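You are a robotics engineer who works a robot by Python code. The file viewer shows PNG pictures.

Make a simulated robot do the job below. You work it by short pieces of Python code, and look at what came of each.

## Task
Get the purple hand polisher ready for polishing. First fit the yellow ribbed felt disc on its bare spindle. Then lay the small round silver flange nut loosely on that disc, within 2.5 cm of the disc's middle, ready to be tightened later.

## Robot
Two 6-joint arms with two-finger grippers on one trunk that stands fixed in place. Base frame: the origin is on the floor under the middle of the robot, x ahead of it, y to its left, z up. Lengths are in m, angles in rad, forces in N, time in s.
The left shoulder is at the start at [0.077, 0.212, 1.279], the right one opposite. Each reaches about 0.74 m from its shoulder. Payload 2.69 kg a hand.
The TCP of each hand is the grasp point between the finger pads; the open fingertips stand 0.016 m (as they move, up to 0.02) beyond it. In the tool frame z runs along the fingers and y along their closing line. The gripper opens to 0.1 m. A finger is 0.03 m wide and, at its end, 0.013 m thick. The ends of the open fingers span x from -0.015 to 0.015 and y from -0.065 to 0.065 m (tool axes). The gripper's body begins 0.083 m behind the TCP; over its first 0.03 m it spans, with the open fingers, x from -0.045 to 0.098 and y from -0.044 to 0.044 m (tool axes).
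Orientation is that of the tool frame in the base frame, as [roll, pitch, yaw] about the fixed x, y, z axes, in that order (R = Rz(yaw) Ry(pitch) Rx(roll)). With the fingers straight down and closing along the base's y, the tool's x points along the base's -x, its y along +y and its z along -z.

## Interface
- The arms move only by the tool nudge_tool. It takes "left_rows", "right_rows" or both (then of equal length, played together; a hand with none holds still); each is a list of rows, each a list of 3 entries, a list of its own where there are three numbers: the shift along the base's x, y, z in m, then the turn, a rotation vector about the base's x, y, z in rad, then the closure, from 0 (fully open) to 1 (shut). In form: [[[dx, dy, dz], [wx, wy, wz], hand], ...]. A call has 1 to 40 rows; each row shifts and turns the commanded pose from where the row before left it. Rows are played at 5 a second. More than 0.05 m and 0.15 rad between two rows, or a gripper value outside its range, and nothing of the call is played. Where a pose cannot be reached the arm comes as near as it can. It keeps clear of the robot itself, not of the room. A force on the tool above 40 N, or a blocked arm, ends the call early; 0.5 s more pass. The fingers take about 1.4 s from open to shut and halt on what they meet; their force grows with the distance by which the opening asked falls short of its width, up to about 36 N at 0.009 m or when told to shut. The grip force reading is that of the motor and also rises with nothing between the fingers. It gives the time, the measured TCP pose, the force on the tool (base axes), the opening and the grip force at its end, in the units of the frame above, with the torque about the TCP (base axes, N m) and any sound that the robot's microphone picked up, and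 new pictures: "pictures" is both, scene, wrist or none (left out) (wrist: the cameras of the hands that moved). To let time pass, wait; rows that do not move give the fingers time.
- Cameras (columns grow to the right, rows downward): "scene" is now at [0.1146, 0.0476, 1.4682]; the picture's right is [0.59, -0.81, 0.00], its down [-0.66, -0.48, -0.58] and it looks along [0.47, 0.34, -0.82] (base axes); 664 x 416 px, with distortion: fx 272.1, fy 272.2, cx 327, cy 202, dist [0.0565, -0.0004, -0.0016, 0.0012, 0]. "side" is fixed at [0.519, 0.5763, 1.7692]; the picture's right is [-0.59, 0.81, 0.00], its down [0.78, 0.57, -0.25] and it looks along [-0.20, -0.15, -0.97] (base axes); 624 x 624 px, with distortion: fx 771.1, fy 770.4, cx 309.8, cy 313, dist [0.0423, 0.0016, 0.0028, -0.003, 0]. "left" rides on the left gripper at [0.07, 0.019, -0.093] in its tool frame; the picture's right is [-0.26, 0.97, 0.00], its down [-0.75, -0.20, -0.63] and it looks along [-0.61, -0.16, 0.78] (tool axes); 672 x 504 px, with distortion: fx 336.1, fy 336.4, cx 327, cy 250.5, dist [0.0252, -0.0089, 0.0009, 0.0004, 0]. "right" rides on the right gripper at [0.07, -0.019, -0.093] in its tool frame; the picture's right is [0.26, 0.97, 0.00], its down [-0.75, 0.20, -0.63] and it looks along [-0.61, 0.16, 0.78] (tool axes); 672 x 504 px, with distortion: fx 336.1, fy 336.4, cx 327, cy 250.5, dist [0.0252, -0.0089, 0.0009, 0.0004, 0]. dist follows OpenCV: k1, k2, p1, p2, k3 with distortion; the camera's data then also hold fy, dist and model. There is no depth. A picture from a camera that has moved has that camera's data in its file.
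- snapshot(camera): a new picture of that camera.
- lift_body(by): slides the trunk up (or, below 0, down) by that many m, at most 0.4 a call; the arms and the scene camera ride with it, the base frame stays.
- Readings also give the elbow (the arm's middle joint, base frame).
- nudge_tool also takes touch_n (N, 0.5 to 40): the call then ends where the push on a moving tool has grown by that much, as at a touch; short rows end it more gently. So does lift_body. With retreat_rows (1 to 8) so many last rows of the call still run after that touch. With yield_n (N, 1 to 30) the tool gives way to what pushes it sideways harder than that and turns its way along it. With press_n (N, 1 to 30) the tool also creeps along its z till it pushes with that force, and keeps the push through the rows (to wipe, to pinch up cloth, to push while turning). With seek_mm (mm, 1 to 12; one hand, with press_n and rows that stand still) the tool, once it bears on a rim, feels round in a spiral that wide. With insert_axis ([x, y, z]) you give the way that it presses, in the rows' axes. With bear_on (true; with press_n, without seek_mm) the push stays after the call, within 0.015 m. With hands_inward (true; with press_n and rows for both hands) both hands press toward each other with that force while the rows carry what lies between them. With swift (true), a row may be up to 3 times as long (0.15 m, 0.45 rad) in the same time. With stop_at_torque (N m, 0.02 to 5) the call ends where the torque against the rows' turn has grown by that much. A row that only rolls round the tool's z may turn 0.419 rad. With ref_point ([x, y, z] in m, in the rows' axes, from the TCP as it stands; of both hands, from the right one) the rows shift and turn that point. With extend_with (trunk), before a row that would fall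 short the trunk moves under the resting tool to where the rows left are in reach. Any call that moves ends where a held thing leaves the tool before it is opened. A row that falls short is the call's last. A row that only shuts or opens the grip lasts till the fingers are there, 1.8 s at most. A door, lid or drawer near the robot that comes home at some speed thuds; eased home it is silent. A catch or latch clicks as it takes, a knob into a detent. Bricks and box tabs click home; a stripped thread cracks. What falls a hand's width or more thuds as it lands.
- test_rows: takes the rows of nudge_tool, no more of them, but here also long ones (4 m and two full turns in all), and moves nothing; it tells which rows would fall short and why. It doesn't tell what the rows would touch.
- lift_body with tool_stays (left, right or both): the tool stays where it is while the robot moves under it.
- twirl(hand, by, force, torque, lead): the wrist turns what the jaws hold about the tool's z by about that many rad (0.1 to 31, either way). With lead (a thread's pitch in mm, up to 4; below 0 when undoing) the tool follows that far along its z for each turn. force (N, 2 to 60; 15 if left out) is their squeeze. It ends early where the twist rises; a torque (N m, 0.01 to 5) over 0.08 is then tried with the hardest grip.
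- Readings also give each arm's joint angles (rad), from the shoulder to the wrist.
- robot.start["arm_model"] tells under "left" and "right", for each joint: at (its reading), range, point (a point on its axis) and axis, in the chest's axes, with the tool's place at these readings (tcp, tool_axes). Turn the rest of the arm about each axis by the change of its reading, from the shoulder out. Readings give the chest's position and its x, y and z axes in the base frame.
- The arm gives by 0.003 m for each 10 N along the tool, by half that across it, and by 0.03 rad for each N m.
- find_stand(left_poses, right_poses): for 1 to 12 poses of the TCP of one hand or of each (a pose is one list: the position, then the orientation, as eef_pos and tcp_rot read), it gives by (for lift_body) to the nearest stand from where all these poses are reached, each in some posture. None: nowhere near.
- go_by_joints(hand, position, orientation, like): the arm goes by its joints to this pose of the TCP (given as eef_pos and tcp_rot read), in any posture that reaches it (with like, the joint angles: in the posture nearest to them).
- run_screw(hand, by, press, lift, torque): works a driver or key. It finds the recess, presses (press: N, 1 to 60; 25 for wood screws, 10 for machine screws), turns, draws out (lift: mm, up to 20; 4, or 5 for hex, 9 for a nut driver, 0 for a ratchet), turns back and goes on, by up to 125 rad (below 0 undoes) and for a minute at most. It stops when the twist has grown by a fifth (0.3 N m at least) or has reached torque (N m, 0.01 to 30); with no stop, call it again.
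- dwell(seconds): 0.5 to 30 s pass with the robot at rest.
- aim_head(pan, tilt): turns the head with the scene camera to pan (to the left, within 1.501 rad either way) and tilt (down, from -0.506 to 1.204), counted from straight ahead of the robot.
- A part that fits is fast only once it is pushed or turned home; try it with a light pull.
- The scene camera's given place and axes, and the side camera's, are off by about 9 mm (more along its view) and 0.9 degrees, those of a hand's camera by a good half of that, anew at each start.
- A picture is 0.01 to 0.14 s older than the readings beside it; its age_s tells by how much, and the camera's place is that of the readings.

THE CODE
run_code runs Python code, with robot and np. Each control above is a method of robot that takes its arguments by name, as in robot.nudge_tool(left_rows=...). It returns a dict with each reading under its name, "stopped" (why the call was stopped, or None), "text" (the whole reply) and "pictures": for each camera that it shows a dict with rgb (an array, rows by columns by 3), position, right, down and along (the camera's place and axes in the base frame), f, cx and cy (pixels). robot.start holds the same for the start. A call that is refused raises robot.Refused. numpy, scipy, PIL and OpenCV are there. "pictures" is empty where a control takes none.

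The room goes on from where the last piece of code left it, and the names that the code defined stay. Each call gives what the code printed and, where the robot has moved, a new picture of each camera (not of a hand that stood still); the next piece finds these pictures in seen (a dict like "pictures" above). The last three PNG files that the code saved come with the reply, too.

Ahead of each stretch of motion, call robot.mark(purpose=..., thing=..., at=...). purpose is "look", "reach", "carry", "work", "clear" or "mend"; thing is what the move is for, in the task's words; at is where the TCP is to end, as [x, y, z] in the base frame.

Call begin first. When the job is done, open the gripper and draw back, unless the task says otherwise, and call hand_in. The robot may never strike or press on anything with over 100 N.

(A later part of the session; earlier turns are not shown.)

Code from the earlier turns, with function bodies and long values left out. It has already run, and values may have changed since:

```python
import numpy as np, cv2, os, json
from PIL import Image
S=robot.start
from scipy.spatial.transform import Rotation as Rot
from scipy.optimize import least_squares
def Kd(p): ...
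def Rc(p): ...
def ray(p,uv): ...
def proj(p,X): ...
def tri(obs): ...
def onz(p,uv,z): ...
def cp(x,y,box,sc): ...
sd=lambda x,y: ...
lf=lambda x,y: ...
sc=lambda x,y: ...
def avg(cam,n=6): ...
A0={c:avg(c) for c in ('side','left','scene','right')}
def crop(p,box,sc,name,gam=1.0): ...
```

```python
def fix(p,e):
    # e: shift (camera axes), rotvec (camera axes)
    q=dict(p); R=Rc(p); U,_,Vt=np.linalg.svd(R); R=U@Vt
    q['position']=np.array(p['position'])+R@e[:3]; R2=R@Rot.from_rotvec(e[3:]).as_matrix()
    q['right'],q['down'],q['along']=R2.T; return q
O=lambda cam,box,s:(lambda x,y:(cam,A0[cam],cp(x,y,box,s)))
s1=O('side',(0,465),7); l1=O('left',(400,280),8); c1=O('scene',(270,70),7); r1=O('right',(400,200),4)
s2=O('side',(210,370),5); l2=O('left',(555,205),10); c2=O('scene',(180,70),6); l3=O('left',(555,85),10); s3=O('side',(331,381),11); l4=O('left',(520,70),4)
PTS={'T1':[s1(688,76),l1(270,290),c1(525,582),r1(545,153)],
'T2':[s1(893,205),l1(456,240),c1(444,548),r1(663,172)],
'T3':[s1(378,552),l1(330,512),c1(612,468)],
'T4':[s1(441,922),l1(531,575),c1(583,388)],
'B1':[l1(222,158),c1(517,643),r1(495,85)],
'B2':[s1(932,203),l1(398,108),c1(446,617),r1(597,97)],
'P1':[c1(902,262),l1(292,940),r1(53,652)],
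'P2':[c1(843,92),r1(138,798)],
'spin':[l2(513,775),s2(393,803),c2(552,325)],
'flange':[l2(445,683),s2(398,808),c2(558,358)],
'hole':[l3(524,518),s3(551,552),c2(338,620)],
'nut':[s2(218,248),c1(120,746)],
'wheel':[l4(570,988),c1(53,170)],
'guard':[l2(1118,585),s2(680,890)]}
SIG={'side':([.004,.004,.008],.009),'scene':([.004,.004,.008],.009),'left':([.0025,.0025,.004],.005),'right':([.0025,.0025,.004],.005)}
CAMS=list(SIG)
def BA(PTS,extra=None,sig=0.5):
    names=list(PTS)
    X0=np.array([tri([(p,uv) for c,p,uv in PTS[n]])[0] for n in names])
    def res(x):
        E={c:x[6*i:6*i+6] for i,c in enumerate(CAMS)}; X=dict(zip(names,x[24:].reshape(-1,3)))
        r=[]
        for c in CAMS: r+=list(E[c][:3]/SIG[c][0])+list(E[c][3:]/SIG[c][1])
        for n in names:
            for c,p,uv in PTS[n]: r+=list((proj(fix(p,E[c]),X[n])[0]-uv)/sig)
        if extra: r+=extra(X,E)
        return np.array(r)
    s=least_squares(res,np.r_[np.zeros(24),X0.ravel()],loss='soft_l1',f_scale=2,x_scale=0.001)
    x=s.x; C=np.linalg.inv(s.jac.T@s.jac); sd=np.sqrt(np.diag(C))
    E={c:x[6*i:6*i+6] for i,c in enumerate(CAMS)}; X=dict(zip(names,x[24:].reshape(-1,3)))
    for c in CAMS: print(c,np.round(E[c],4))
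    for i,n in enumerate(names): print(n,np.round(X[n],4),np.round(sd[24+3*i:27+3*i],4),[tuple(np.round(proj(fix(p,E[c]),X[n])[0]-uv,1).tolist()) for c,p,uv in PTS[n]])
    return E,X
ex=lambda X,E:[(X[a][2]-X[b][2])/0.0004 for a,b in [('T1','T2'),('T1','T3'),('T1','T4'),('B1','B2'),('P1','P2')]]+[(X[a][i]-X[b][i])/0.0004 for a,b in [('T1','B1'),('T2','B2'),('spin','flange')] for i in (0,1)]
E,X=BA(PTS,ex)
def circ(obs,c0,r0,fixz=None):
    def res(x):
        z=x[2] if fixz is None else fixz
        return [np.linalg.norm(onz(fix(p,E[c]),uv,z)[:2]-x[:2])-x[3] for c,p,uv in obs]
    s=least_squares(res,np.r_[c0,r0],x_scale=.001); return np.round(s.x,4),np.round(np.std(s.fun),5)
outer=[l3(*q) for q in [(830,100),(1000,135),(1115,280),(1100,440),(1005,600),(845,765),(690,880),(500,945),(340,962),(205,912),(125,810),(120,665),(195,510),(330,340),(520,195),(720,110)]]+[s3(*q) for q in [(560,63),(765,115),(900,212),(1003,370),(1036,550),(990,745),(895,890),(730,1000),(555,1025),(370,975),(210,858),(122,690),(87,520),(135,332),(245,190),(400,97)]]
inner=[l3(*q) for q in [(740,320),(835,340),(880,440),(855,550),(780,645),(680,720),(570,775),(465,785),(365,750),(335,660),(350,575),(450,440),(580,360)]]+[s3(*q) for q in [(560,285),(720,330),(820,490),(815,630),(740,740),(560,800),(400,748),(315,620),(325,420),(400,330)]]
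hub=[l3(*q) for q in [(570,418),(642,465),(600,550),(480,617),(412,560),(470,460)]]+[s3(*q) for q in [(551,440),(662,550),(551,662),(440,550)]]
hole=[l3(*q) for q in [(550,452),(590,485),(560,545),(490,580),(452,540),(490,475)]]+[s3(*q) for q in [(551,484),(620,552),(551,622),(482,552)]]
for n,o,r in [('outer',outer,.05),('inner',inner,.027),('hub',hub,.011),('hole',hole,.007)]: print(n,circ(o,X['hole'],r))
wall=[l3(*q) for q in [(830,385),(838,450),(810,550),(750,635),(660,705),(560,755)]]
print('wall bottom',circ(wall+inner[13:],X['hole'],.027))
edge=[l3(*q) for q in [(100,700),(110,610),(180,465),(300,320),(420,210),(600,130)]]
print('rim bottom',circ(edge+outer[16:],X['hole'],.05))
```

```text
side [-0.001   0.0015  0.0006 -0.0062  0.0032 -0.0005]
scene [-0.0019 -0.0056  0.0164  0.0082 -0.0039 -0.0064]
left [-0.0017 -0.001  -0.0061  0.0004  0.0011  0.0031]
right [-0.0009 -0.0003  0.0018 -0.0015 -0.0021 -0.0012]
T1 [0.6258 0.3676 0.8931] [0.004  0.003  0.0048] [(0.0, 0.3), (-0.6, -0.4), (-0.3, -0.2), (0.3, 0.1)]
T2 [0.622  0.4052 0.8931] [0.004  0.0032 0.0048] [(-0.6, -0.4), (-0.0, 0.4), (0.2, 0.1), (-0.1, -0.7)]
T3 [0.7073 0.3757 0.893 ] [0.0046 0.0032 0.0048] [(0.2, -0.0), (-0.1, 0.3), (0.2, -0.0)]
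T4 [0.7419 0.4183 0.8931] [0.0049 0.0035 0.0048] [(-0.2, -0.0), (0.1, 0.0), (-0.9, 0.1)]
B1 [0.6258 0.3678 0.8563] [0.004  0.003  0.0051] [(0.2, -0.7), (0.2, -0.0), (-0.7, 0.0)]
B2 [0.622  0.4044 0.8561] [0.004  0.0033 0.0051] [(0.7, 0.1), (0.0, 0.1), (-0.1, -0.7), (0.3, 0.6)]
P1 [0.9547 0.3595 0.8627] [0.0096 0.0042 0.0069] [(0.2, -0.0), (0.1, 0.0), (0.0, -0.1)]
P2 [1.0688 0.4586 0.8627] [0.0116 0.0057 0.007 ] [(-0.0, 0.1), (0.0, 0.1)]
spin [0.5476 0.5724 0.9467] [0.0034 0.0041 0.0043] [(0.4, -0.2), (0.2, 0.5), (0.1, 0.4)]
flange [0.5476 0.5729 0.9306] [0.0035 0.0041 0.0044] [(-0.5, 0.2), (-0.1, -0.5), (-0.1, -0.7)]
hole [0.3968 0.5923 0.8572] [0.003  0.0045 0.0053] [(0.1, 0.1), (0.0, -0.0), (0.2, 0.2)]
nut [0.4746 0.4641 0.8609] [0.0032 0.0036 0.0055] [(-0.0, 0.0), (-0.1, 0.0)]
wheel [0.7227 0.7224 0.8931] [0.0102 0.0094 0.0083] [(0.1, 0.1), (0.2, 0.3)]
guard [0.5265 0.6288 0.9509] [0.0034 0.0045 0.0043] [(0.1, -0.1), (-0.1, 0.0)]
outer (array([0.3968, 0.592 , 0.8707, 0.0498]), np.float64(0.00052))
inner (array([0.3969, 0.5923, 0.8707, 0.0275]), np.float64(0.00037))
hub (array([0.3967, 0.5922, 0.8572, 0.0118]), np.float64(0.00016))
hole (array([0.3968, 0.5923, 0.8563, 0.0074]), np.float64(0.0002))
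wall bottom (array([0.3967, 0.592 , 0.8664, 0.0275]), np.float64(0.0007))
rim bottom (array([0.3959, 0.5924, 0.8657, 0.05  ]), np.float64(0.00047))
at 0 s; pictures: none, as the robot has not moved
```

```python
AM=S['arm_model']['left']
def FK(q,chest=np.array([0.0007,-0.0003,1.2777]),allp=False):
    R=np.eye(3);t=np.zeros(3);pts=[]
    for i in range(7):
        p=np.array(AM['point'][i]); pts.append(R@p+t+chest)
        a=np.array(AM['axis'][i],float)
        if np.linalg.norm(a)<.5: continue
        Ri=Rot.from_rotvec(a/np.linalg.norm(a)*(q[i]-AM['at'][i])).as_matrix()
        t=R@(p-Ri@p)+t; R=R@Ri
    T=np.array(AM['tool_axes']).T
    out=(R@np.array(AM['tcp'])+t+chest,R@T)
    return out+(np.array(pts),) if allp else out
lo=np.array([r[0] for r in AM['range']]);hi=np.array([r[1] for r in AM['range']]); idx=[0,1,3,4,5,6]
def IK(p,R,q0,dz=0):
    ch=np.array([0.0007,-0.0003,1.2777+dz])
    def f(x):
        q=np.zeros(7);q[idx]=x; pp,RR=FK(q,ch)
        return np.r_[pp-p,0.2*Rot.from_matrix(RR@R.T).as_rotvec()]
    s=least_squares(f,np.clip(np.array(q0)[idx],lo[idx]+1e-3,hi[idx]-1e-3),bounds=(lo[idx],hi[idx]))
    q=np.zeros(7);q[idx]=s.x; return q,np.linalg.norm(s.fun)
R0=np.diag([-1.,1,-1])
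def ori(yaw,tilt,flip=False):
    # fingers point down and lean toward direction yaw by tilt; camera on the underside unless flip
    R=Rot.from_euler('z',np.radians(yaw)).as_matrix()@Rot.from_euler('y',-np.radians(tilt)).as_matrix()@R0
    return R@np.diag([-1,-1,1]) if flip else R
q0=np.array(S['left_joint angles'])
SP=X['spin'];DC=np.array([0.3968,0.5922,0.8707])
def u(a): return np.array([np.cos(np.radians(a)),np.sin(np.radians(a)),0])
for dz in (0,-0.06,-0.12):
  for yaw in (10,25,37):
    for tilt in (10,15,20,25):
        R=ori(yaw,tilt); p=SP+0.039*u(yaw-90)+0.008*u(yaw); p[2]=0.975
        q,e=IK(p,R,[1.5,.6,0,.6,-1.5,1.3,-1],dz)
        print(dz,yaw,tilt,np.round(q,2),round(e,4))
sp=[l2(*q) for q in [(450,790),(480,810),(530,805),(573,765),(560,742),(510,742),(465,765)]]+[s2(*q) for q in [(393,770),(426,803),(393,836),(361,803)]]
print('spindle',circ(sp,SP,.007))
gd=[l2(*q) for q in [(200,572),(350,478),(550,407),(750,385),(900,400),(1020,450),(1118,585)]]+[s2(*q) for q in [(197,583),(300,518),(420,498),(560,548),(660,665),(688,790),(680,890)]]
print('guard',circ(gd,SP,.06))
crop(A0['side'],(228,392,308,472),13,'a.png',0.8)
crop(A0['left'],(455,140,565,320),6,'b.png',0.55)
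crop(A0['left'],(130,220,250,380),7,'c.png',0.55)
```

```text
0 10 10 [ 0.62  0.9   0.    0.94 -2.51  1.39 -3.  ] 0.0816
0 10 15 [ 0.57  0.91  0.    0.98 -2.49  1.32 -3.  ] 0.0743
0 10 20 [ 0.53  0.92  0.    1.02 -2.46  1.25 -3.  ] 0.0673
0 10 25 [ 0.49  0.94  0.    1.06 -2.44  1.18 -3.  ] 0.0609
0 25 10 [ 0.79  0.87  0.    0.63 -2.57  1.33 -3.  ] 0.0534
0 25 15 [ 0.74  0.88  0.    0.68 -2.55  1.28 -3.  ] 0.0445
0 25 20 [ 0.7   0.89  0.    0.73 -2.52  1.23 -3.  ] 0.0361
0 25 25 [ 0.65  0.9   0.    0.79 -2.5   1.16 -3.  ] 0.0283
0 37 10 [ 0.94  0.87  0.    0.32 -2.62  1.22 -3.  ] 0.0383
0 37 15 [ 0.91  0.86  0.    0.36 -2.61  1.18 -3.  ] 0.0274
0 37 20 [ 0.88  0.87  0.    0.4  -2.59  1.14 -3.  ] 0.017
0 37 25 [ 0.83  0.87  0.    0.46 -2.57  1.09 -3.  ] 0.0072
-0.06 10 10 [ 0.67  0.99  0.    1.   -2.43  1.51 -3.  ] 0.0784
-0.06 10 15 [ 0.63  1.    0.    1.05 -2.4   1.45 -3.  ] 0.0706
-0.06 10 20 [ 0.58  1.02  0.    1.08 -2.37  1.37 -3.  ] 0.0632
-0.06 10 25 [ 0.54  1.03  0.    1.12 -2.34  1.3  -3.  ] 0.0563
-0.06 25 10 [ 0.84  0.94  0.    0.7  -2.54  1.48 -3.  ] 0.0499
-0.06 25 15 [ 0.8   0.95  0.    0.75 -2.51  1.43 -3.  ] 0.0408
-0.06 25 20 [ 0.75  0.96  0.    0.81 -2.47  1.37 -3.  ] 0.0321
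-0.06 25 25 [ 0.7   0.98  0.    0.86 -2.44  1.31 -3.  ] 0.0239
-0.06 37 10 [ 1.02  0.92  0.    0.38 -2.63  1.38 -3.  ] 0.0329
-0.06 37 15 [ 0.98  0.92  0.    0.43 -2.61  1.34 -3.  ] 0.022
-0.06 37 20 [ 0.94  0.93  0.    0.49 -2.59  1.3  -3.  ] 0.0116
-0.06 37 25 [ 0.89  0.94  0.    0.56 -2.56  1.26 -3.  ] 0.0017
-0.12 10 10 [ 0.75  1.06  0.    1.03 -2.37  1.62 -3.  ] 0.0779
-0.12 10 15 [ 0.7   1.08  0.    1.07 -2.34  1.56 -3.  ] 0.0697
-0.12 10 20 [ 0.66  1.09  0.    1.11 -2.3   1.48 -3.  ] 0.0619
-0.12 10 25 [ 0.61  1.11  0.    1.15 -2.27  1.4  -3.  ] 0.0544
-0.12 25 10 [ 0.92  1.    0.    0.74 -2.52  1.6  -3.  ] 0.0497
-0.12 25 15 [ 0.88  1.02  0.    0.79 -2.49  1.55 -3.  ] 0.0404
-0.12 25 20 [ 0.83  1.03  0.    0.85 -2.45  1.5  -3.  ] 0.0314
-0.12 25 25 [ 0.78  1.04  0.    0.9  -2.41  1.44 -3.  ] 0.0228
-0.12 37 10 [ 1.11  0.97  0.    0.42 -2.65  1.51 -3.  ] 0.0319
-0.12 37 15 [ 1.07  0.98  0.    0.47 -2.63  1.48 -3.  ] 0.021
-0.12 37 20 [ 1.02  0.98  0.    0.54 -2.6   1.45 -3.  ] 0.0106
-0.12 37 25 [ 0.97  1.    0.    0.61 -2.57  1.41 -3.  ] 0.0007
spindle (array([0.5474, 0.5718, 0.947 , 0.0066]), np.float64(0.00032))
guard (array([0.5482, 0.5723, 0.9449, 0.0616]), np.float64(0.0011))
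at 0 s; pictures: a.png, b.png, c.png
```

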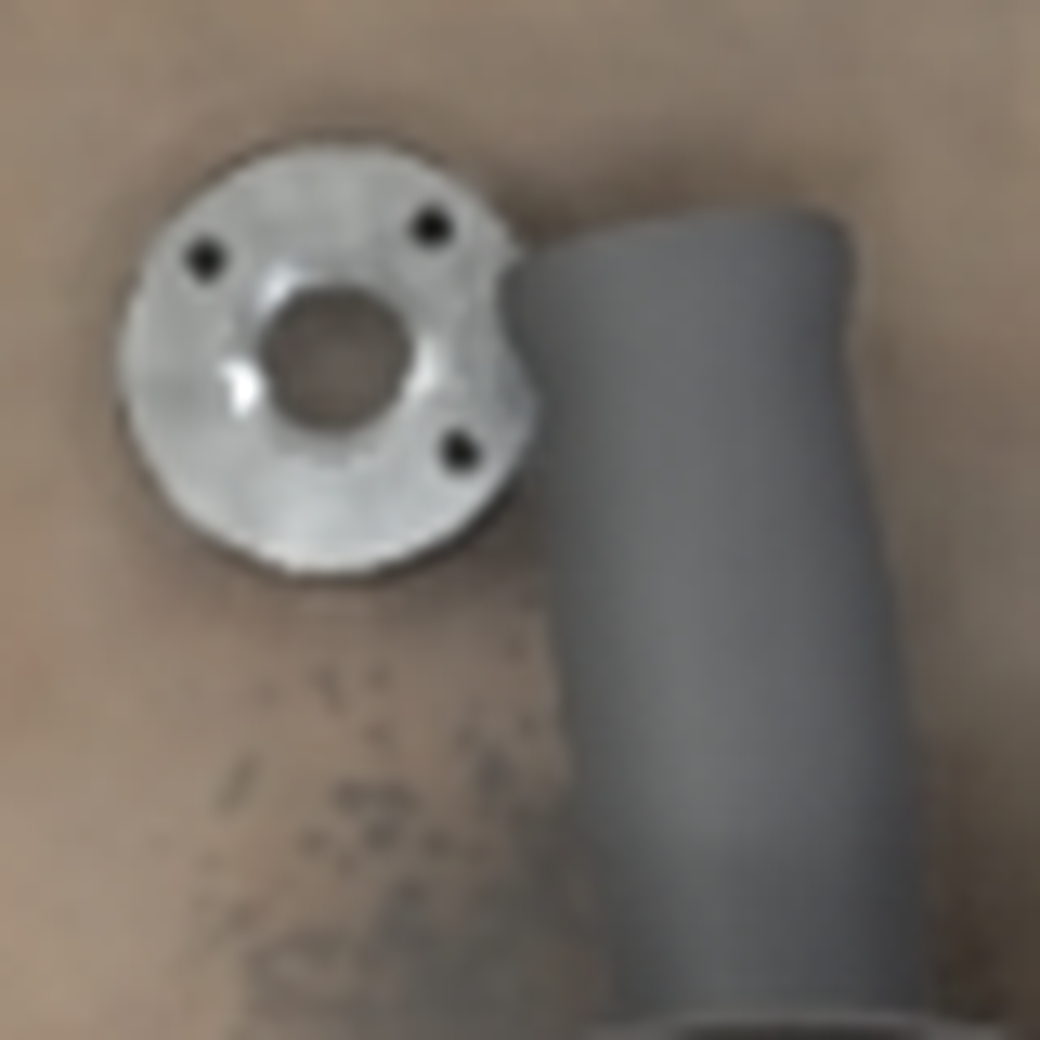

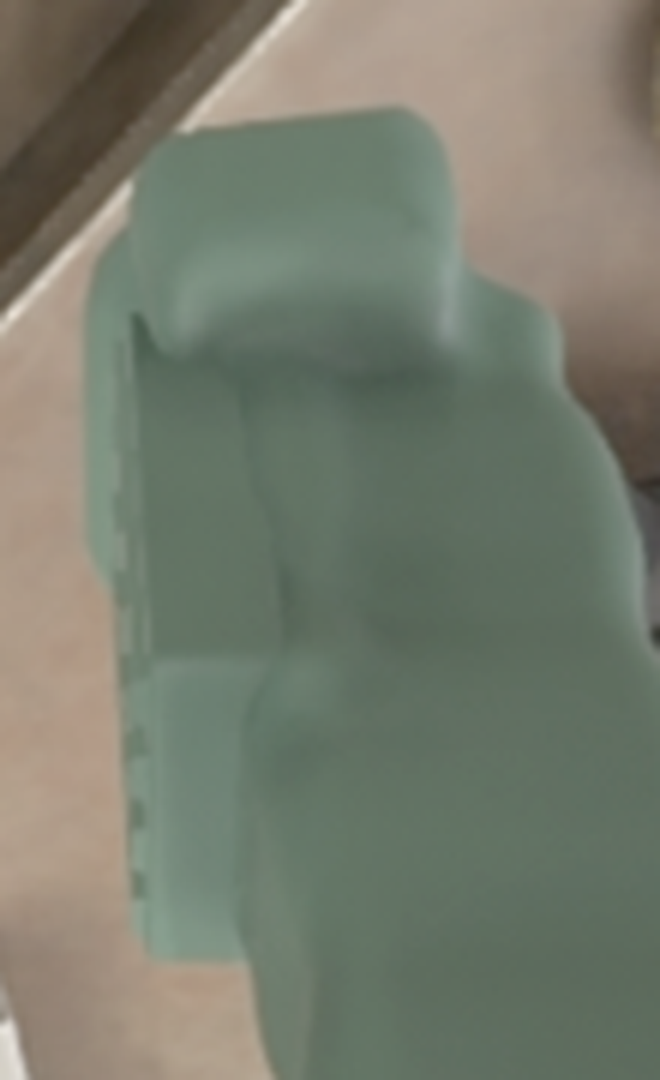

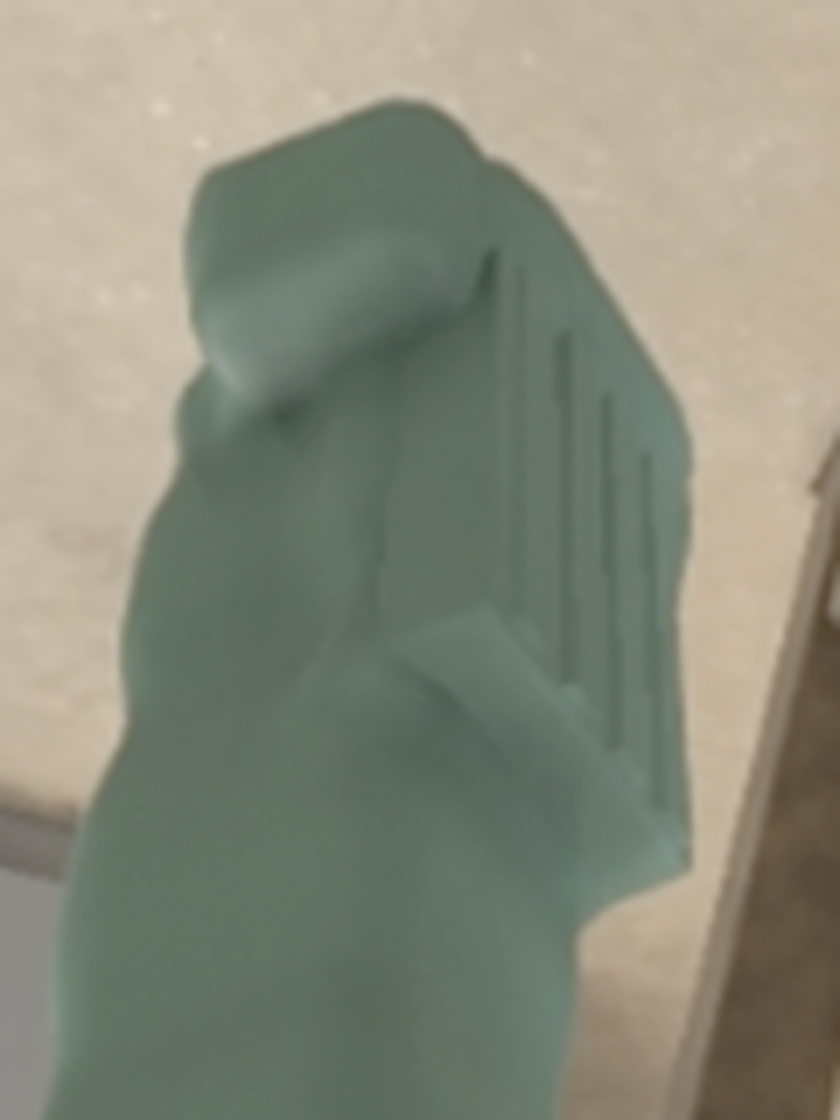

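```python
def toolpose(r,h='left'): return np.array(r[h+'_eef_pos']),Rot.from_euler('xyz',r[h+'_tcp_rot']).as_matrix()
def camtool(p,r):
    t,R=toolpose(r); q=dict(p); q['position']=R.T@(p['position']-t)
    for k in('right','down','along'): q[k]=R.T@p[k]
    return q
CT=camtool(A0['left'],S); print(CT['position'],CT['right'],CT['down'],CT['along'])
def tri_m(uvb,uvc,C=CT):
    o1,v1=ray(C,uvb); o2,v2=ray(C,uvc); m=np.array([1,-1,1]); o2=o2*m; v2=v2*m
    A=np.zeros((3,3));b=np.zeros(3)
    for o,v in((o1,v1),(o2,v2)):
        M=np.eye(3)-np.outer(v,v);A+=M;b+=M@o
    Xp=np.linalg.solve(A,b); return np.round(Xp,4), round(np.linalg.norm(np.cross(Xp-o1,v1)),4)
for n,b,c in [('pad rear +x',(150,660),(487,610)),('pad rear -x',(145,960),(692,865)),('bump rear in',(135,315),(493,250)),('bump out tip',(425,115),(205,175)),('bump in tip',(155,140),(415,100))]:
    print(n,tri_m(cp(*b,(455,140),6),cp(*c,(130,220),7)))
rng=np.random.default_rng(0)
def allIK(p,R,dz=0,n=25):
    out=[]
    for _ in range(n):
        q,e=IK(p,R,lo+(hi-lo)*rng.random(7),dz)
        if e<3e-4 and not any(np.abs(q-o).max()<.05 for o in out): out.append(q)
    return out
for flip in (False,True):
  for yaw in (15,37,50,65):
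    for tilt in (15,22):
        R=ori(yaw,tilt,flip); p=SP+0.039*u(yaw-90)+0.008*u(yaw); p[2]=0.975
        print(flip,yaw,tilt,[np.round(q[idx],2).tolist() for q in allIK(p,R,-0.1,14)])
```

```text
[ 0.06990063  0.01699084 -0.09247688] [-2.57993728e-01  9.66094890e-01 -4.35541647e-04] [-0.75094787 -0.20086192 -0.6290676 ] [-0.60785691 -0.16203129  0.77737431]
pad rear +x (array([ 0.0033,  0.0422, -0.0213]), np.float64(0.0004))
pad rear -x (array([-0.0181,  0.0426, -0.0202]), np.float64(0.0002))
bump rear in (array([0.0036, 0.0506, 0.0059]), np.float64(0.0004))
bump out tip (array([0.0086, 0.0673, 0.0116]), np.float64(0.0002))
bump in tip (array([0.0106, 0.0534, 0.0117]), np.float64(0.0005))
False 15 15 [[1.1, 0.81, 0.54, 0.54, -1.55, -0.12], [1.31, 0.8, 0.12, 0.45, -1.35, -0.25]]
False 15 22 [[0.85, 0.86, 0.97, 0.66, -1.57, 0.04], [0.91, 1.02, 0.55, -2.36, 1.39, 2.83]]
False 37 15 []
False 37 22 [[0.98, 0.77, 0.75, 0.42, -1.51, 0.36]]
False 50 15 []
False 50 22 [[1.16, 0.73, 0.39, 0.26, -1.36, 0.51], [1.28, 0.72, 0.16, 0.22, -1.24, 0.47]]
False 65 15 []
False 65 22 []
True 15 15 []
True 15 22 [[0.91, 1.02, 0.55, -2.36, 1.39, -0.31]]
True 37 15 []
True 37 22 [[1.03, 0.97, 0.43, -2.6, 1.35, 0.07]]
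True 50 15 []
True 50 22 [[1.16, 0.73, 0.4, 0.26, -1.37, -2.63]]
True 65 15 []
True 65 22 []
at 0 s; pictures: none, as the robot has not moved
```

```python
def ori2(phi,ty,tx,flip=True):
    # closing line along phi (radial); ty: lean about closing line, toward phi+90; tx: lean toward the disc's centre
    yaw=phi+90
    R=Rot.from_euler('z',np.radians(yaw)).as_matrix()@Rot.from_euler('x',np.radians(tx)).as_matrix()@Rot.from_euler('y',-np.radians(ty)).as_matrix()@R0
    return R@np.diag([-1,-1,1]) if flip else R
print(ori2(-90,0,10)[:,2])
qp=np.array([0.91,1.02,0,0.55,-2.36,1.39,-0.31]); qn=np.array([1.1,0.81,0,0.54,0.54,-1.55,-0.12])
for name,qq,fl in (('pos',qp,True),('neg',qn,False)):
 for dz in (-0.04,-0.11):
  for phi in (-84,-70):
    for tx in (0,6,11):
        for ty in range(4,30,1):
            R=ori2(phi,ty,tx,fl); tip=SP+0.039*u(phi)+0.005*u(phi+90); tip[2]=0.965
            p=tip-0.02*R[:,2]
            q,e=IK(p,R,qq,dz)
            if e<2e-4 and q[3]>0.3:
                print(name,dz,phi,'tx',tx,'ty',ty,np.round(q[idx],2)); break
print('nut on spindle')
for name,qq,fl in (('pos',qp,True),('neg',qn,False)):
  for phi in (-84,-70,-55,-40):
        for ty in range(4,40,1):
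            R=ori2(phi,ty,0,fl); tip=SP+0.005*u(phi+90); tip[2]=0.955
            p=tip-0.02*R[:,2]
            q,e=IK(p,R,qq,-0.11)
            if e<2e-4 and q[3]>0.3:
                print(name,phi,'ty',ty,np.round(q[idx],2)); break
```

```text
[ 0.          0.17364818 -0.98480775]
pos -0.04 -84 tx 0 ty 17 [ 0.91  0.98  0.37 -2.35  1.34 -0.56]
pos -0.04 -84 tx 6 ty 12 [ 1.01  0.94  0.31 -2.55  1.36 -0.53]
pos -0.04 -84 tx 11 ty 9 [ 1.04  0.9   0.31 -2.7   1.38 -0.49]
pos -0.04 -70 tx 0 ty 17 [ 0.97  0.95  0.33 -2.46  1.3  -0.3 ]
pos -0.04 -70 tx 6 ty 15 [ 1.01  0.92  0.33 -2.61  1.33 -0.26]
pos -0.04 -70 tx 11 ty 14 [ 1.02  0.89  0.38 -2.73  1.35 -0.21]
pos -0.11 -84 tx 0 ty 15 [ 1.08  1.03  0.35 -2.44  1.51 -0.55]
pos -0.11 -84 tx 6 ty 11 [ 1.13  0.99  0.36 -2.62  1.53 -0.52]
pos -0.11 -84 tx 11 ty 8 [ 1.16  0.96  0.36 -2.75  1.55 -0.5 ]
pos -0.11 -70 tx 0 ty 16 [ 1.08  1.01  0.37 -2.51  1.48 -0.28]
pos -0.11 -70 tx 6 ty 14 [ 1.13  0.97  0.38 -2.66  1.5  -0.26]
pos -0.11 -70 tx 11 ty 12 [ 1.19  0.94  0.32 -2.8   1.5  -0.25]
neg -0.04 -84 tx 0 ty 13 [ 1.    0.79  0.53  0.6  -1.49 -0.29]
neg -0.04 -84 tx 6 ty 10 [ 1.03  0.74  0.52  0.45 -1.5  -0.26]
neg -0.04 -84 tx 11 ty 7 [ 1.12  0.69  0.34  0.29 -1.43 -0.27]
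neg -0.04 -70 tx 0 ty 14 [ 1.05  0.76  0.45  0.51 -1.43 -0.05]
neg -0.04 -70 tx 6 ty 13 [ 1.05  0.72  0.48  0.38 -1.44 -0.02]
neg -0.04 -70 tx 11 ty 12 [ 1.08  0.67  0.41  0.26 -1.42 -0.  ]
neg -0.11 -84 tx 0 ty 12 [ 1.13  0.84  0.55  0.57 -1.66 -0.28]
neg -0.11 -84 tx 6 ty 9 [ 1.15  0.79  0.53  0.42 -1.66 -0.28]
neg -0.11 -84 tx 11 ty 6 [ 1.23  0.74  0.38  0.26 -1.6  -0.29]
neg -0.11 -70 tx 0 ty 13 [ 1.18  0.81  0.47  0.48 -1.59 -0.06]
neg -0.11 -70 tx 6 ty 12 [ 1.17  0.77  0.49  0.36 -1.6  -0.03]
neg -0.11 -70 tx 11 ty 11 [ 1.2   0.72  0.44  0.25 -1.58 -0.03]
nut on spindle
pos -84 ty 23 [ 0.95  1.1   0.36 -2.25  1.35 -0.65]
pos -70 ty 19 [ 1.04  1.07  0.3  -2.44  1.37 -0.38]
pos -55 ty 18 [ 1.06  1.04  0.33 -2.55  1.39 -0.08]
pos -40 ty 18 [ 1.1   1.02  0.33 -2.67  1.41  0.21]
neg -84 ty 18 [ 1.1   0.91  0.47  0.65 -1.5  -0.39]
neg -70 ty 16 [ 1.14  0.87  0.41  0.53 -1.49 -0.14]
neg -55 ty 16 [ 1.09  0.85  0.53  0.47 -1.53  0.18]
neg -40 ty 16 [ 1.16  0.82  0.41  0.36 -1.49  0.43]
at 0 s; pictures: none, as the robot has not moved
```

```python
from scipy.spatial.transform import Slerp
def clo(w): return float(np.clip(1-w/0.1,0,1))
def rows_from(poses,grips):
    rows=[]
    for (p0,Ra),(p1,Rb),g in zip(poses[:-1],poses[1:],grips):
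        rows.append([(p1-p0).tolist(),Rot.from_matrix(Rb@Ra.T).as_rotvec().tolist(),float(g)])
    return rows
def camat(p,R):
    q=dict(CT); q['position']=p+R@CT['position']
    for k in('right','down','along'): q[k]=R@CT[k]
    return q
PHI=-82;TY=17
RG=ori2(PHI,TY,0,True)
tipG=DC+0.0387*u(PHI)+0.007*u(PHI+90); tipG[2]=0.866
pG=tipG-0.02*RG[:,2]
print(pG)
pst=np.array(S['left_eef_pos'])+[0,0,-0.11]
pH=pG+[0,0,0.05]
def path1(s):
    yaw=188*s; R=Rot.from_euler('z',np.radians(yaw)).as_matrix()@Rot.from_euler('y',np.radians(TY*s**1.5)).as_matrix()@R0
    p=pst+(pH-pst)*np.array([1-(1-s)**1.5,1-(1-s)**1.5,s**3])
    return p,R
print(np.round(path1(1)[1]-RG,4))
q=q0.copy()
for s in np.linspace(0,1,11):
    p,R=path1(s); q,e=IK(p,R,q,-0.11)
    print(round(s,1),np.round(p,3),np.round(q[idx],2),round(e,4),np.round(proj(camat(p,R),[SP,X['nut'],DC])).tolist())
```

```text
[0.40332735 0.55403703 0.8851261 ]
[[0. 0. 0.]
 [0. 0. 0.]
 [0. 0. 0.]]
0.0 [0.243 0.295 1.046] [ 0.31  1.71  2.36 -1.25  1.67 -2.27] 0.0 [[684.0, 362.0], [531.0, 270.0], [703.0, 186.0]]
0.1 [0.266 0.333 1.046] [ 0.17  1.82  2.17 -1.27  1.6  -2.19] 0.0075 [[526.0, 402.0], [428.0, 295.0], [575.0, 255.0]]
0.2 [0.288 0.368 1.045] [ 0.08  1.84  1.97 -1.27  1.58 -2.07] 0.0088 [[406.0, 416.0], [344.0, 294.0], [481.0, 287.0]]
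0.3 [0.309 0.402 1.043] [ 0.01  1.86  1.79 -1.24  1.56 -1.95] 0.0054 [[302.0, 412.0], [272.0, 271.0], [408.0, 297.0]]
0.4 [0.329 0.434 1.039] [ 0.04  1.77  1.62 -1.29  1.62 -1.76] 0.0 [[205.0, 388.0], [215.0, 225.0], [350.0, 291.0]]
0.5 [0.347 0.462 1.032] [ 0.17  1.63  1.45 -1.43  1.74 -1.55] 0.0 [[112.0, 338.0], [182.0, 158.0], [308.0, 275.0]]
0.6 [0.363 0.488 1.022] [ 0.22  1.56  1.31 -1.5   1.75 -1.35] 0.0 [[29.0, 257.0], [184.0, 76.0], [281.0, 253.0]]
0.7 [0.377 0.511 1.008] [ 0.24  1.51  1.2  -1.54  1.69 -1.13] 0.0 [[-33.0, 136.0], [232.0, 1.0], [269.0, 231.0]]
0.8 [0.389 0.531 0.989] [ 0.21  1.48  1.14 -1.57  1.58 -0.87] 0.0 [[-50.0, -27.0], [321.0, -43.0], [269.0, 216.0]]
0.9 [0.398 0.546 0.965] [ 0.16  1.45  1.14 -1.6   1.45 -0.57] 0.0 [[2.0, -227.0], [429.0, -36.0], [274.0, 213.0]]
1.0 [0.403 0.554 0.935] [ 0.1   1.41  1.2  -1.69  1.31 -0.21] 0.0 [[158.0, -407.0], [530.0, 15.0], [271.0, 217.0]]
at 0 s; pictures: none, as the robot has not moved
```

```python
pst=np.array(S['left_eef_pos']); pH=pG+[0,0,0.16]
def path1(s):
    yaw=188*s; R=Rot.from_euler('z',np.radians(yaw)).as_matrix()@Rot.from_euler('y',np.radians(TY*s**1.5)).as_matrix()@R0
    p=pst+(pH-pst)*np.array([1-(1-s)**1.5,1-(1-s)**1.5,1-(1-s)**3.5])
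    return p,R
q=q0.copy()
for s in np.linspace(0,1,13):
    p,R=path1(s); q,e=IK(p,R,q,0)
    print(round(s,2),np.round(p,3),np.round(q[idx],2),round(e,4),np.round(proj(camat(p,R),[SP,X['nut'],DC])).tolist())
N=24
poses=[path1(i/N) for i in range(N+1)]
rows1=rows_from(poses,[0]*9+list(np.linspace(0,clo(0.036),15)))
print(robot.test_rows(left_rows=rows1)['text'])
```

```text
0.0 [0.243 0.295 1.156] [ 0.31  1.71  2.36 -1.25  1.67 -2.27] 0.0 [[610.0, 282.0], [492.0, 215.0], [619.0, 139.0]]
0.08 [0.262 0.326 1.127] [ 0.05  1.83  2.23 -1.33  1.47 -2.22] 0.0037 [[516.0, 336.0], [428.0, 250.0], [551.0, 205.0]]
0.17 [0.281 0.357 1.104] [-0.11  1.86  2.08 -1.35  1.35 -2.13] 0.0021 [[431.0, 368.0], [366.0, 265.0], [489.0, 247.0]]
0.25 [0.299 0.386 1.086] [-0.07  1.69  1.93 -1.45  1.48 -1.98] 0.0 [[351.0, 383.0], [308.0, 263.0], [433.0, 270.0]]
0.33 [0.316 0.413 1.072] [-0.01  1.57  1.78 -1.52  1.57 -1.85] 0.0 [[273.0, 380.0], [257.0, 242.0], [383.0, 278.0]]
0.42 [0.332 0.438 1.062] [ 0.03  1.49  1.62 -1.57  1.62 -1.71] 0.0 [[197.0, 360.0], [215.0, 204.0], [342.0, 275.0]]
0.5 [0.347 0.462 1.055] [ 0.08  1.44  1.48 -1.6   1.63 -1.57] 0.0 [[127.0, 318.0], [192.0, 150.0], [309.0, 261.0]]
0.58 [0.36  0.484 1.05 ] [ 0.12  1.4   1.34 -1.62  1.62 -1.41] 0.0 [[69.0, 252.0], [194.0, 86.0], [288.0, 242.0]]
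0.67 [0.372 0.504 1.048] [ 0.15  1.39  1.24 -1.64  1.59 -1.23] 0.0 [[35.0, 163.0], [227.0, 28.0], [278.0, 220.0]]
0.75 [0.383 0.522 1.046] [ 0.16  1.38  1.16 -1.64  1.54 -1.03] 0.0 [[39.0, 61.0], [285.0, -10.0], [279.0, 201.0]]
0.83 [0.392 0.536 1.045] [ 0.16  1.38  1.13 -1.64  1.47 -0.8 ] 0.0 [[89.0, -34.0], [354.0, -15.0], [286.0, 188.0]]
0.92 [0.399 0.548 1.045] [ 0.14  1.39  1.14 -1.65  1.39 -0.53] 0.0 [[175.0, -98.0], [416.0, 10.0], [295.0, 182.0]]
1.0 [0.403 0.554 1.045] [ 0.1   1.41  1.2  -1.69  1.31 -0.21] 0.0 [[272.0, -125.0], [458.0, 54.0], [300.0, 179.0]]
left hand would fall short: row 2 (row 2: the arm can't take that pose from this posture; short by 0.012 m and 0.07 rad; another posture of the arm reaches the last pose; with extend_with the robot looks for a place from which the rows are in reach)
at 0 s; pictures: scene, side
```

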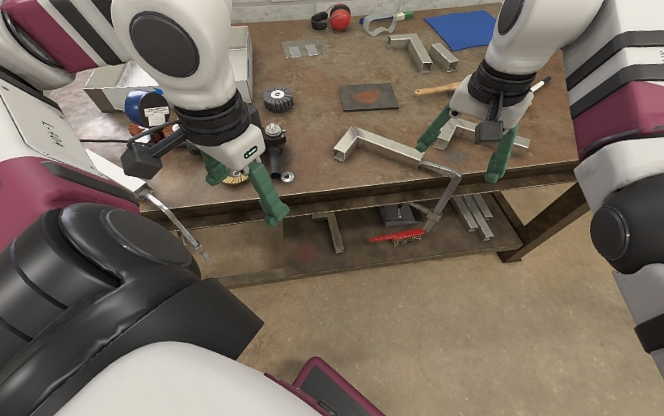

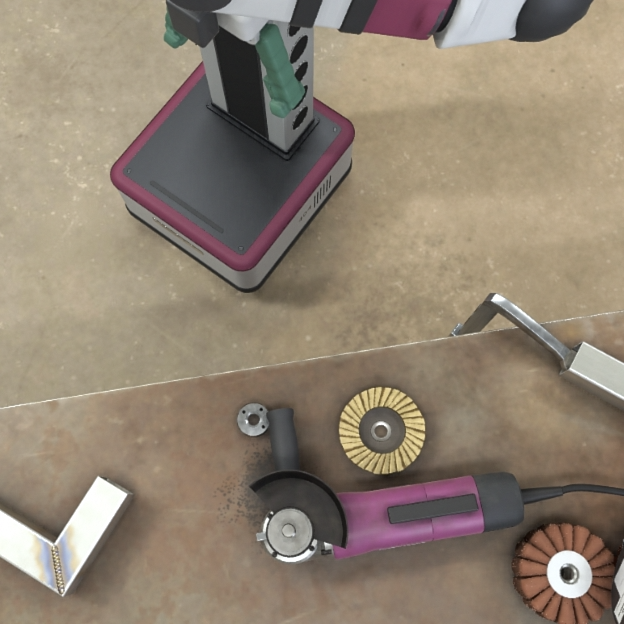

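```python
qH,e=IK(pH,RG,q,0)
qs=np.array(AM['at'])
N=24
poses=[FK(qs+(qH-qs)*i/N) for i in range(N+1)]
for i in range(0,N+1,2):
    p,R=poses[i]; print(i,np.round(p,3),np.round(R[:,2],2),np.round(proj(camat(p,R),[SP,X['nut'],DC])).tolist())
rows1=rows_from(poses,[0]*9+list(np.linspace(0,clo(0.036),15)))
print(max(np.linalg.norm(r[1]) for r in rows1))
print(robot.test_rows(left_rows=rows1)['text'])
```

```text
0 [0.243 0.293 1.157] [ 0.  0. -1.] [[611.0, 281.0], [493.0, 214.0], [620.0, 138.0]]
2 [0.269 0.296 1.156] [ 0.03 -0.06 -1.  ] [[546.0, 314.0], [460.0, 228.0], [590.0, 184.0]]
4 [0.294 0.302 1.155] [ 0.07 -0.1  -0.99] [[484.0, 335.0], [428.0, 235.0], [554.0, 223.0]]
6 [0.319 0.313 1.152] [ 0.1  -0.13 -0.99] [[425.0, 345.0], [397.0, 237.0], [514.0, 253.0]]
8 [0.342 0.328 1.147] [ 0.14 -0.16 -0.98] [[369.0, 346.0], [368.0, 232.0], [473.0, 275.0]]
10 [0.363 0.347 1.14 ] [ 0.18 -0.17 -0.97] [[315.0, 336.0], [343.0, 221.0], [433.0, 288.0]]
12 [0.381 0.37  1.132] [ 0.22 -0.16 -0.96] [[264.0, 316.0], [322.0, 203.0], [394.0, 292.0]]
14 [0.396 0.396 1.122] [ 0.25 -0.15 -0.96] [[218.0, 283.0], [309.0, 179.0], [358.0, 289.0]]
16 [0.407 0.424 1.109] [ 0.27 -0.13 -0.95] [[179.0, 237.0], [306.0, 149.0], [327.0, 277.0]]
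18 [0.413 0.455 1.095] [ 0.29 -0.09 -0.95] [[151.0, 172.0], [317.0, 116.0], [302.0, 259.0]]
20 [0.415 0.487 1.08 ] [ 0.3  -0.06 -0.95] [[146.0, 89.0], [345.0, 85.0], [287.0, 235.0]]
22 [0.412 0.52  1.063] [ 0.3  -0.01 -0.95] [[179.0, -14.0], [392.0, 61.0], [285.0, 207.0]]
24 [0.403 0.554 1.045] [ 0.29  0.04 -0.96] [[272.0, -125.0], [458.0, 54.0], [300.0, 179.0]]
0.13818664972475717
every row is in reach
at 0 s; pictures: scene, side
```

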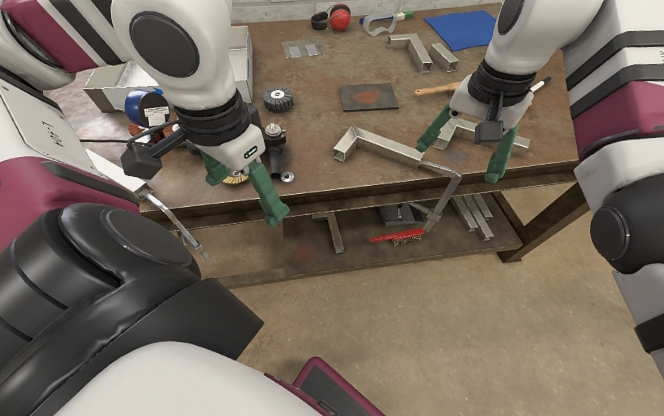

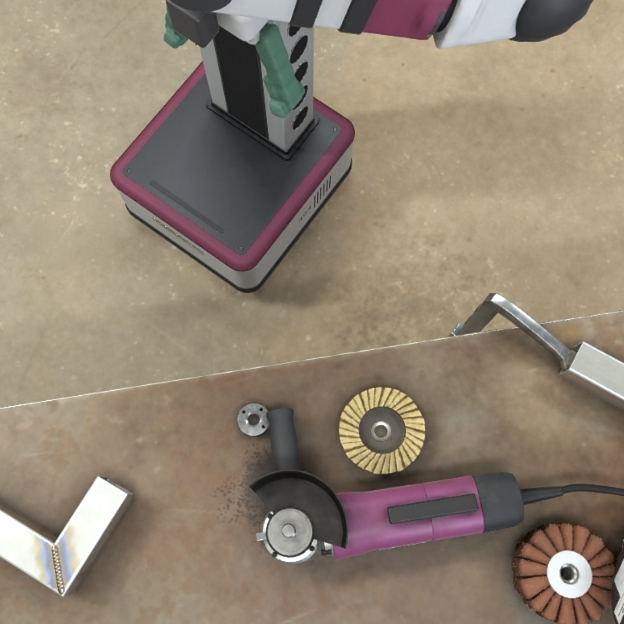

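```python
rows1=rows_from(poses,[0]*12+list(np.linspace(0.1,clo(0.036),10))+[clo(0.036)]*2)
robot.mark(purpose='reach',thing='yellow ribbed felt disc',at=pG.tolist())
r1_=robot.nudge_tool(left_rows=rows1[:12]); print(r1_['text'])
A1={c:avg(c,4) for c in ('left','side','scene')}
print(poses[12][0],Rot.from_matrix(poses[12][1]).as_euler('xyz'),FK(r1_['left_joint angles'])[0], camtool(A1['left'],r1_)['position'])
crop(A1['left'],(190,160,460,400),5,'a.png',0.8)
```

```text
t: 3.0
left_eef_pos: [0.3809, 0.3703, 1.1307]
left_tcp_rot: [-2.926, -0.178, -1.52]
left_wrist_force: [-0.3, -0.2, -0.2]
left_torque: [0.01, 0.01, 0.02]
left_width: 0.0997
left_finger_force: 0.1
left_joint angles: [0.237, 1.511, 0.0, 1.782, -1.478, 1.539, -1.204]
left_elbow: [0.1265, 0.4959, 1.2689]
right_eef_pos: [0.5213, 0.0785, 1.1305]
right_tcp_rot: [3.141, -0.001, -3.141]
right_wrist_force: [-1.1, 0.6, -0.6]
right_torque: [0.02, -0.03, 0.02]
right_width: 0.1001
right_finger_force: 0.0
right_joint angles: [1.559, -0.136, 0.0, 0.494, -2.859, 1.911, -2.594]
right_elbow: [0.347, -0.0883, 1.2841]
left joints allow a turn about the tool's z of: [1.745, -4.189]
trunk travel left (down, up): [-0.835, 0.105]
chest position: [0.0007, -0.0006, 1.2777]
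chest axes: [[1.0, 0.0, -0.0002], [0.0, 1.0, 0.0], [0.0002, 0.0, 1.0]]
head pan, tilt: [0.634, 0.953]
[0.38070072 0.36997262 1.13194094] [-2.93226806 -0.17888228 -1.52369305] [0.38126426 0.36948043 1.13244948] [ 0.07052763  0.02006008 -0.09437736]
at 3 s; pictures: scene, left, side, a.png
```

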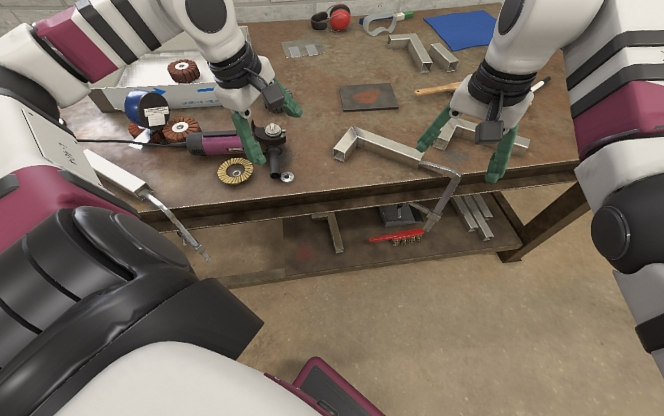

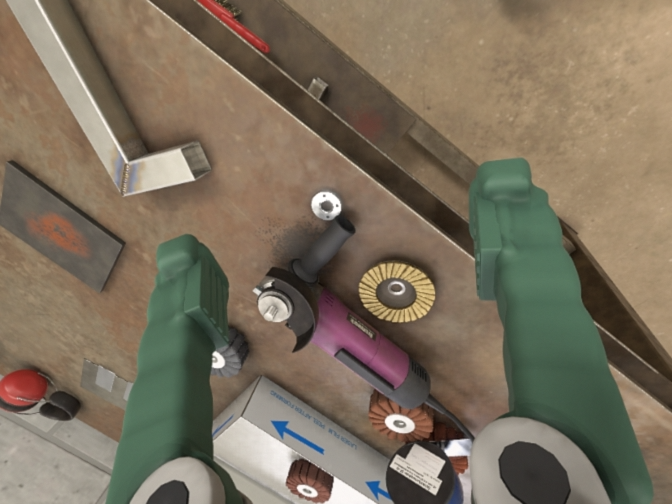

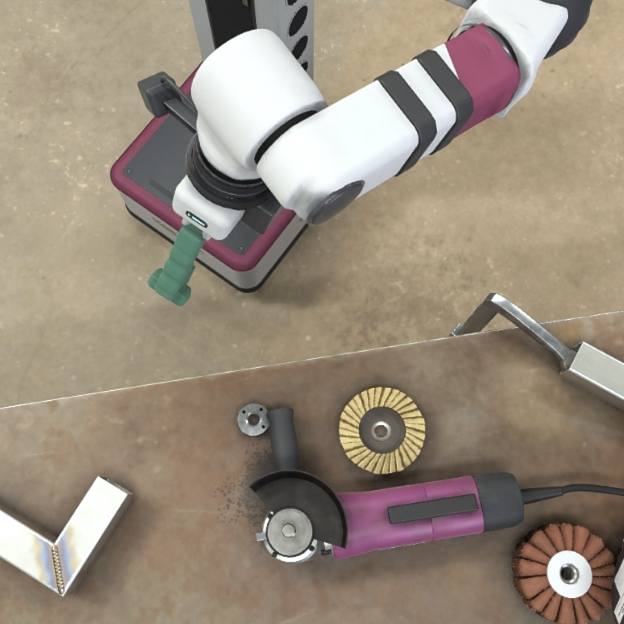

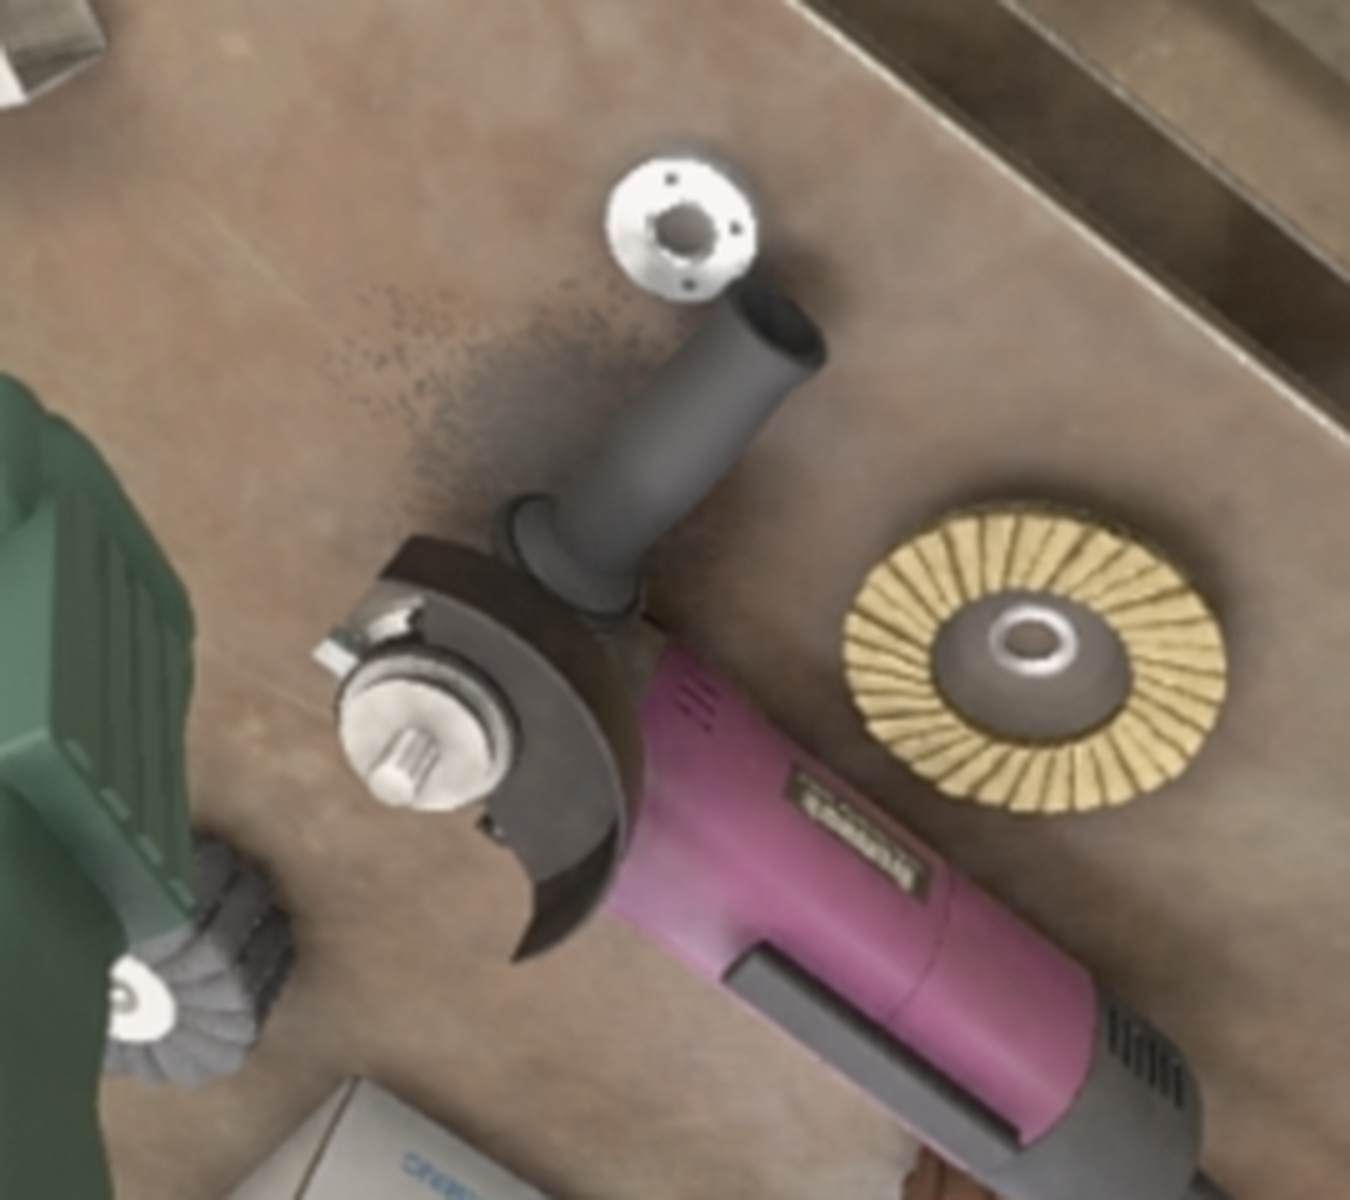

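```python
r2_=robot.nudge_tool(left_rows=rows1[12:]); print(r2_['stopped'],r2_['left_eef_pos'],r2_['left_width'])
A2={c:avg(c,4) for c in ('left','side','scene')}
r3_=robot.lift_body(by=-0.11); print(r3_['text'])
A3={c:avg(c,4) for c in ('left','side','scene')}
for r,A in((r2_,A2),(r3_,A3)): print(FK(r['left_joint angles'],np.array(r['chest position']))[0], camtool(A['left'],r)['position'])
crop(A2['left'],(200,0,540,300),4,'a.png',0.8)
crop(A3['left'],(150,60,480,400),4,'b.png',0.7)
```

```text
None [0.4027, 0.5539, 1.0457] 0.0359
t: 8.5
left_eef_pos: [0.4025, 0.5526, 0.9352]
left_tcp_rot: [-3.141, -0.293, 0.137]
left_wrist_force: [0.7, -0.5, 0.7]
left_torque: [-0.01, 0.0, 0.03]
left_width: 0.0359
left_finger_force: 0.1
left_joint angles: [0.098, 1.414, 0.0, 1.201, -1.691, 1.314, -0.208]
left_elbow: [0.1108, 0.4947, 1.1257]
right_eef_pos: [0.5209, 0.0794, 1.0227]
right_tcp_rot: [3.141, 0.001, -3.141]
right_wrist_force: [-0.1, 0.7, -0.1]
right_torque: [0.0, -0.01, 0.03]
right_width: 0.1001
right_finger_force: 0.0
right_joint angles: [1.557, -0.138, 0.0, 0.496, -2.861, 1.909, -2.592]
right_elbow: [0.3527, -0.0866, 1.1741]
trunk travel left (down, up): [-0.725, 0.215]
chest position: [-0.0, 0.0004, 1.1691]
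chest axes: [[1.0, 0.0, 0.0002], [0.0, 1.0, -0.0001], [-0.0002, 0.0001, 1.0]]
head pan, tilt: [0.634, 0.953]
[0.40303967 0.55327526 1.04630984] [ 0.06970389  0.01892541 -0.09158153]
[0.40236494 0.55351365 0.93736064] [ 0.06994413  0.01877046 -0.09370244]
at 8 s; pictures: scene, right, left, side, a.png, b.png
```

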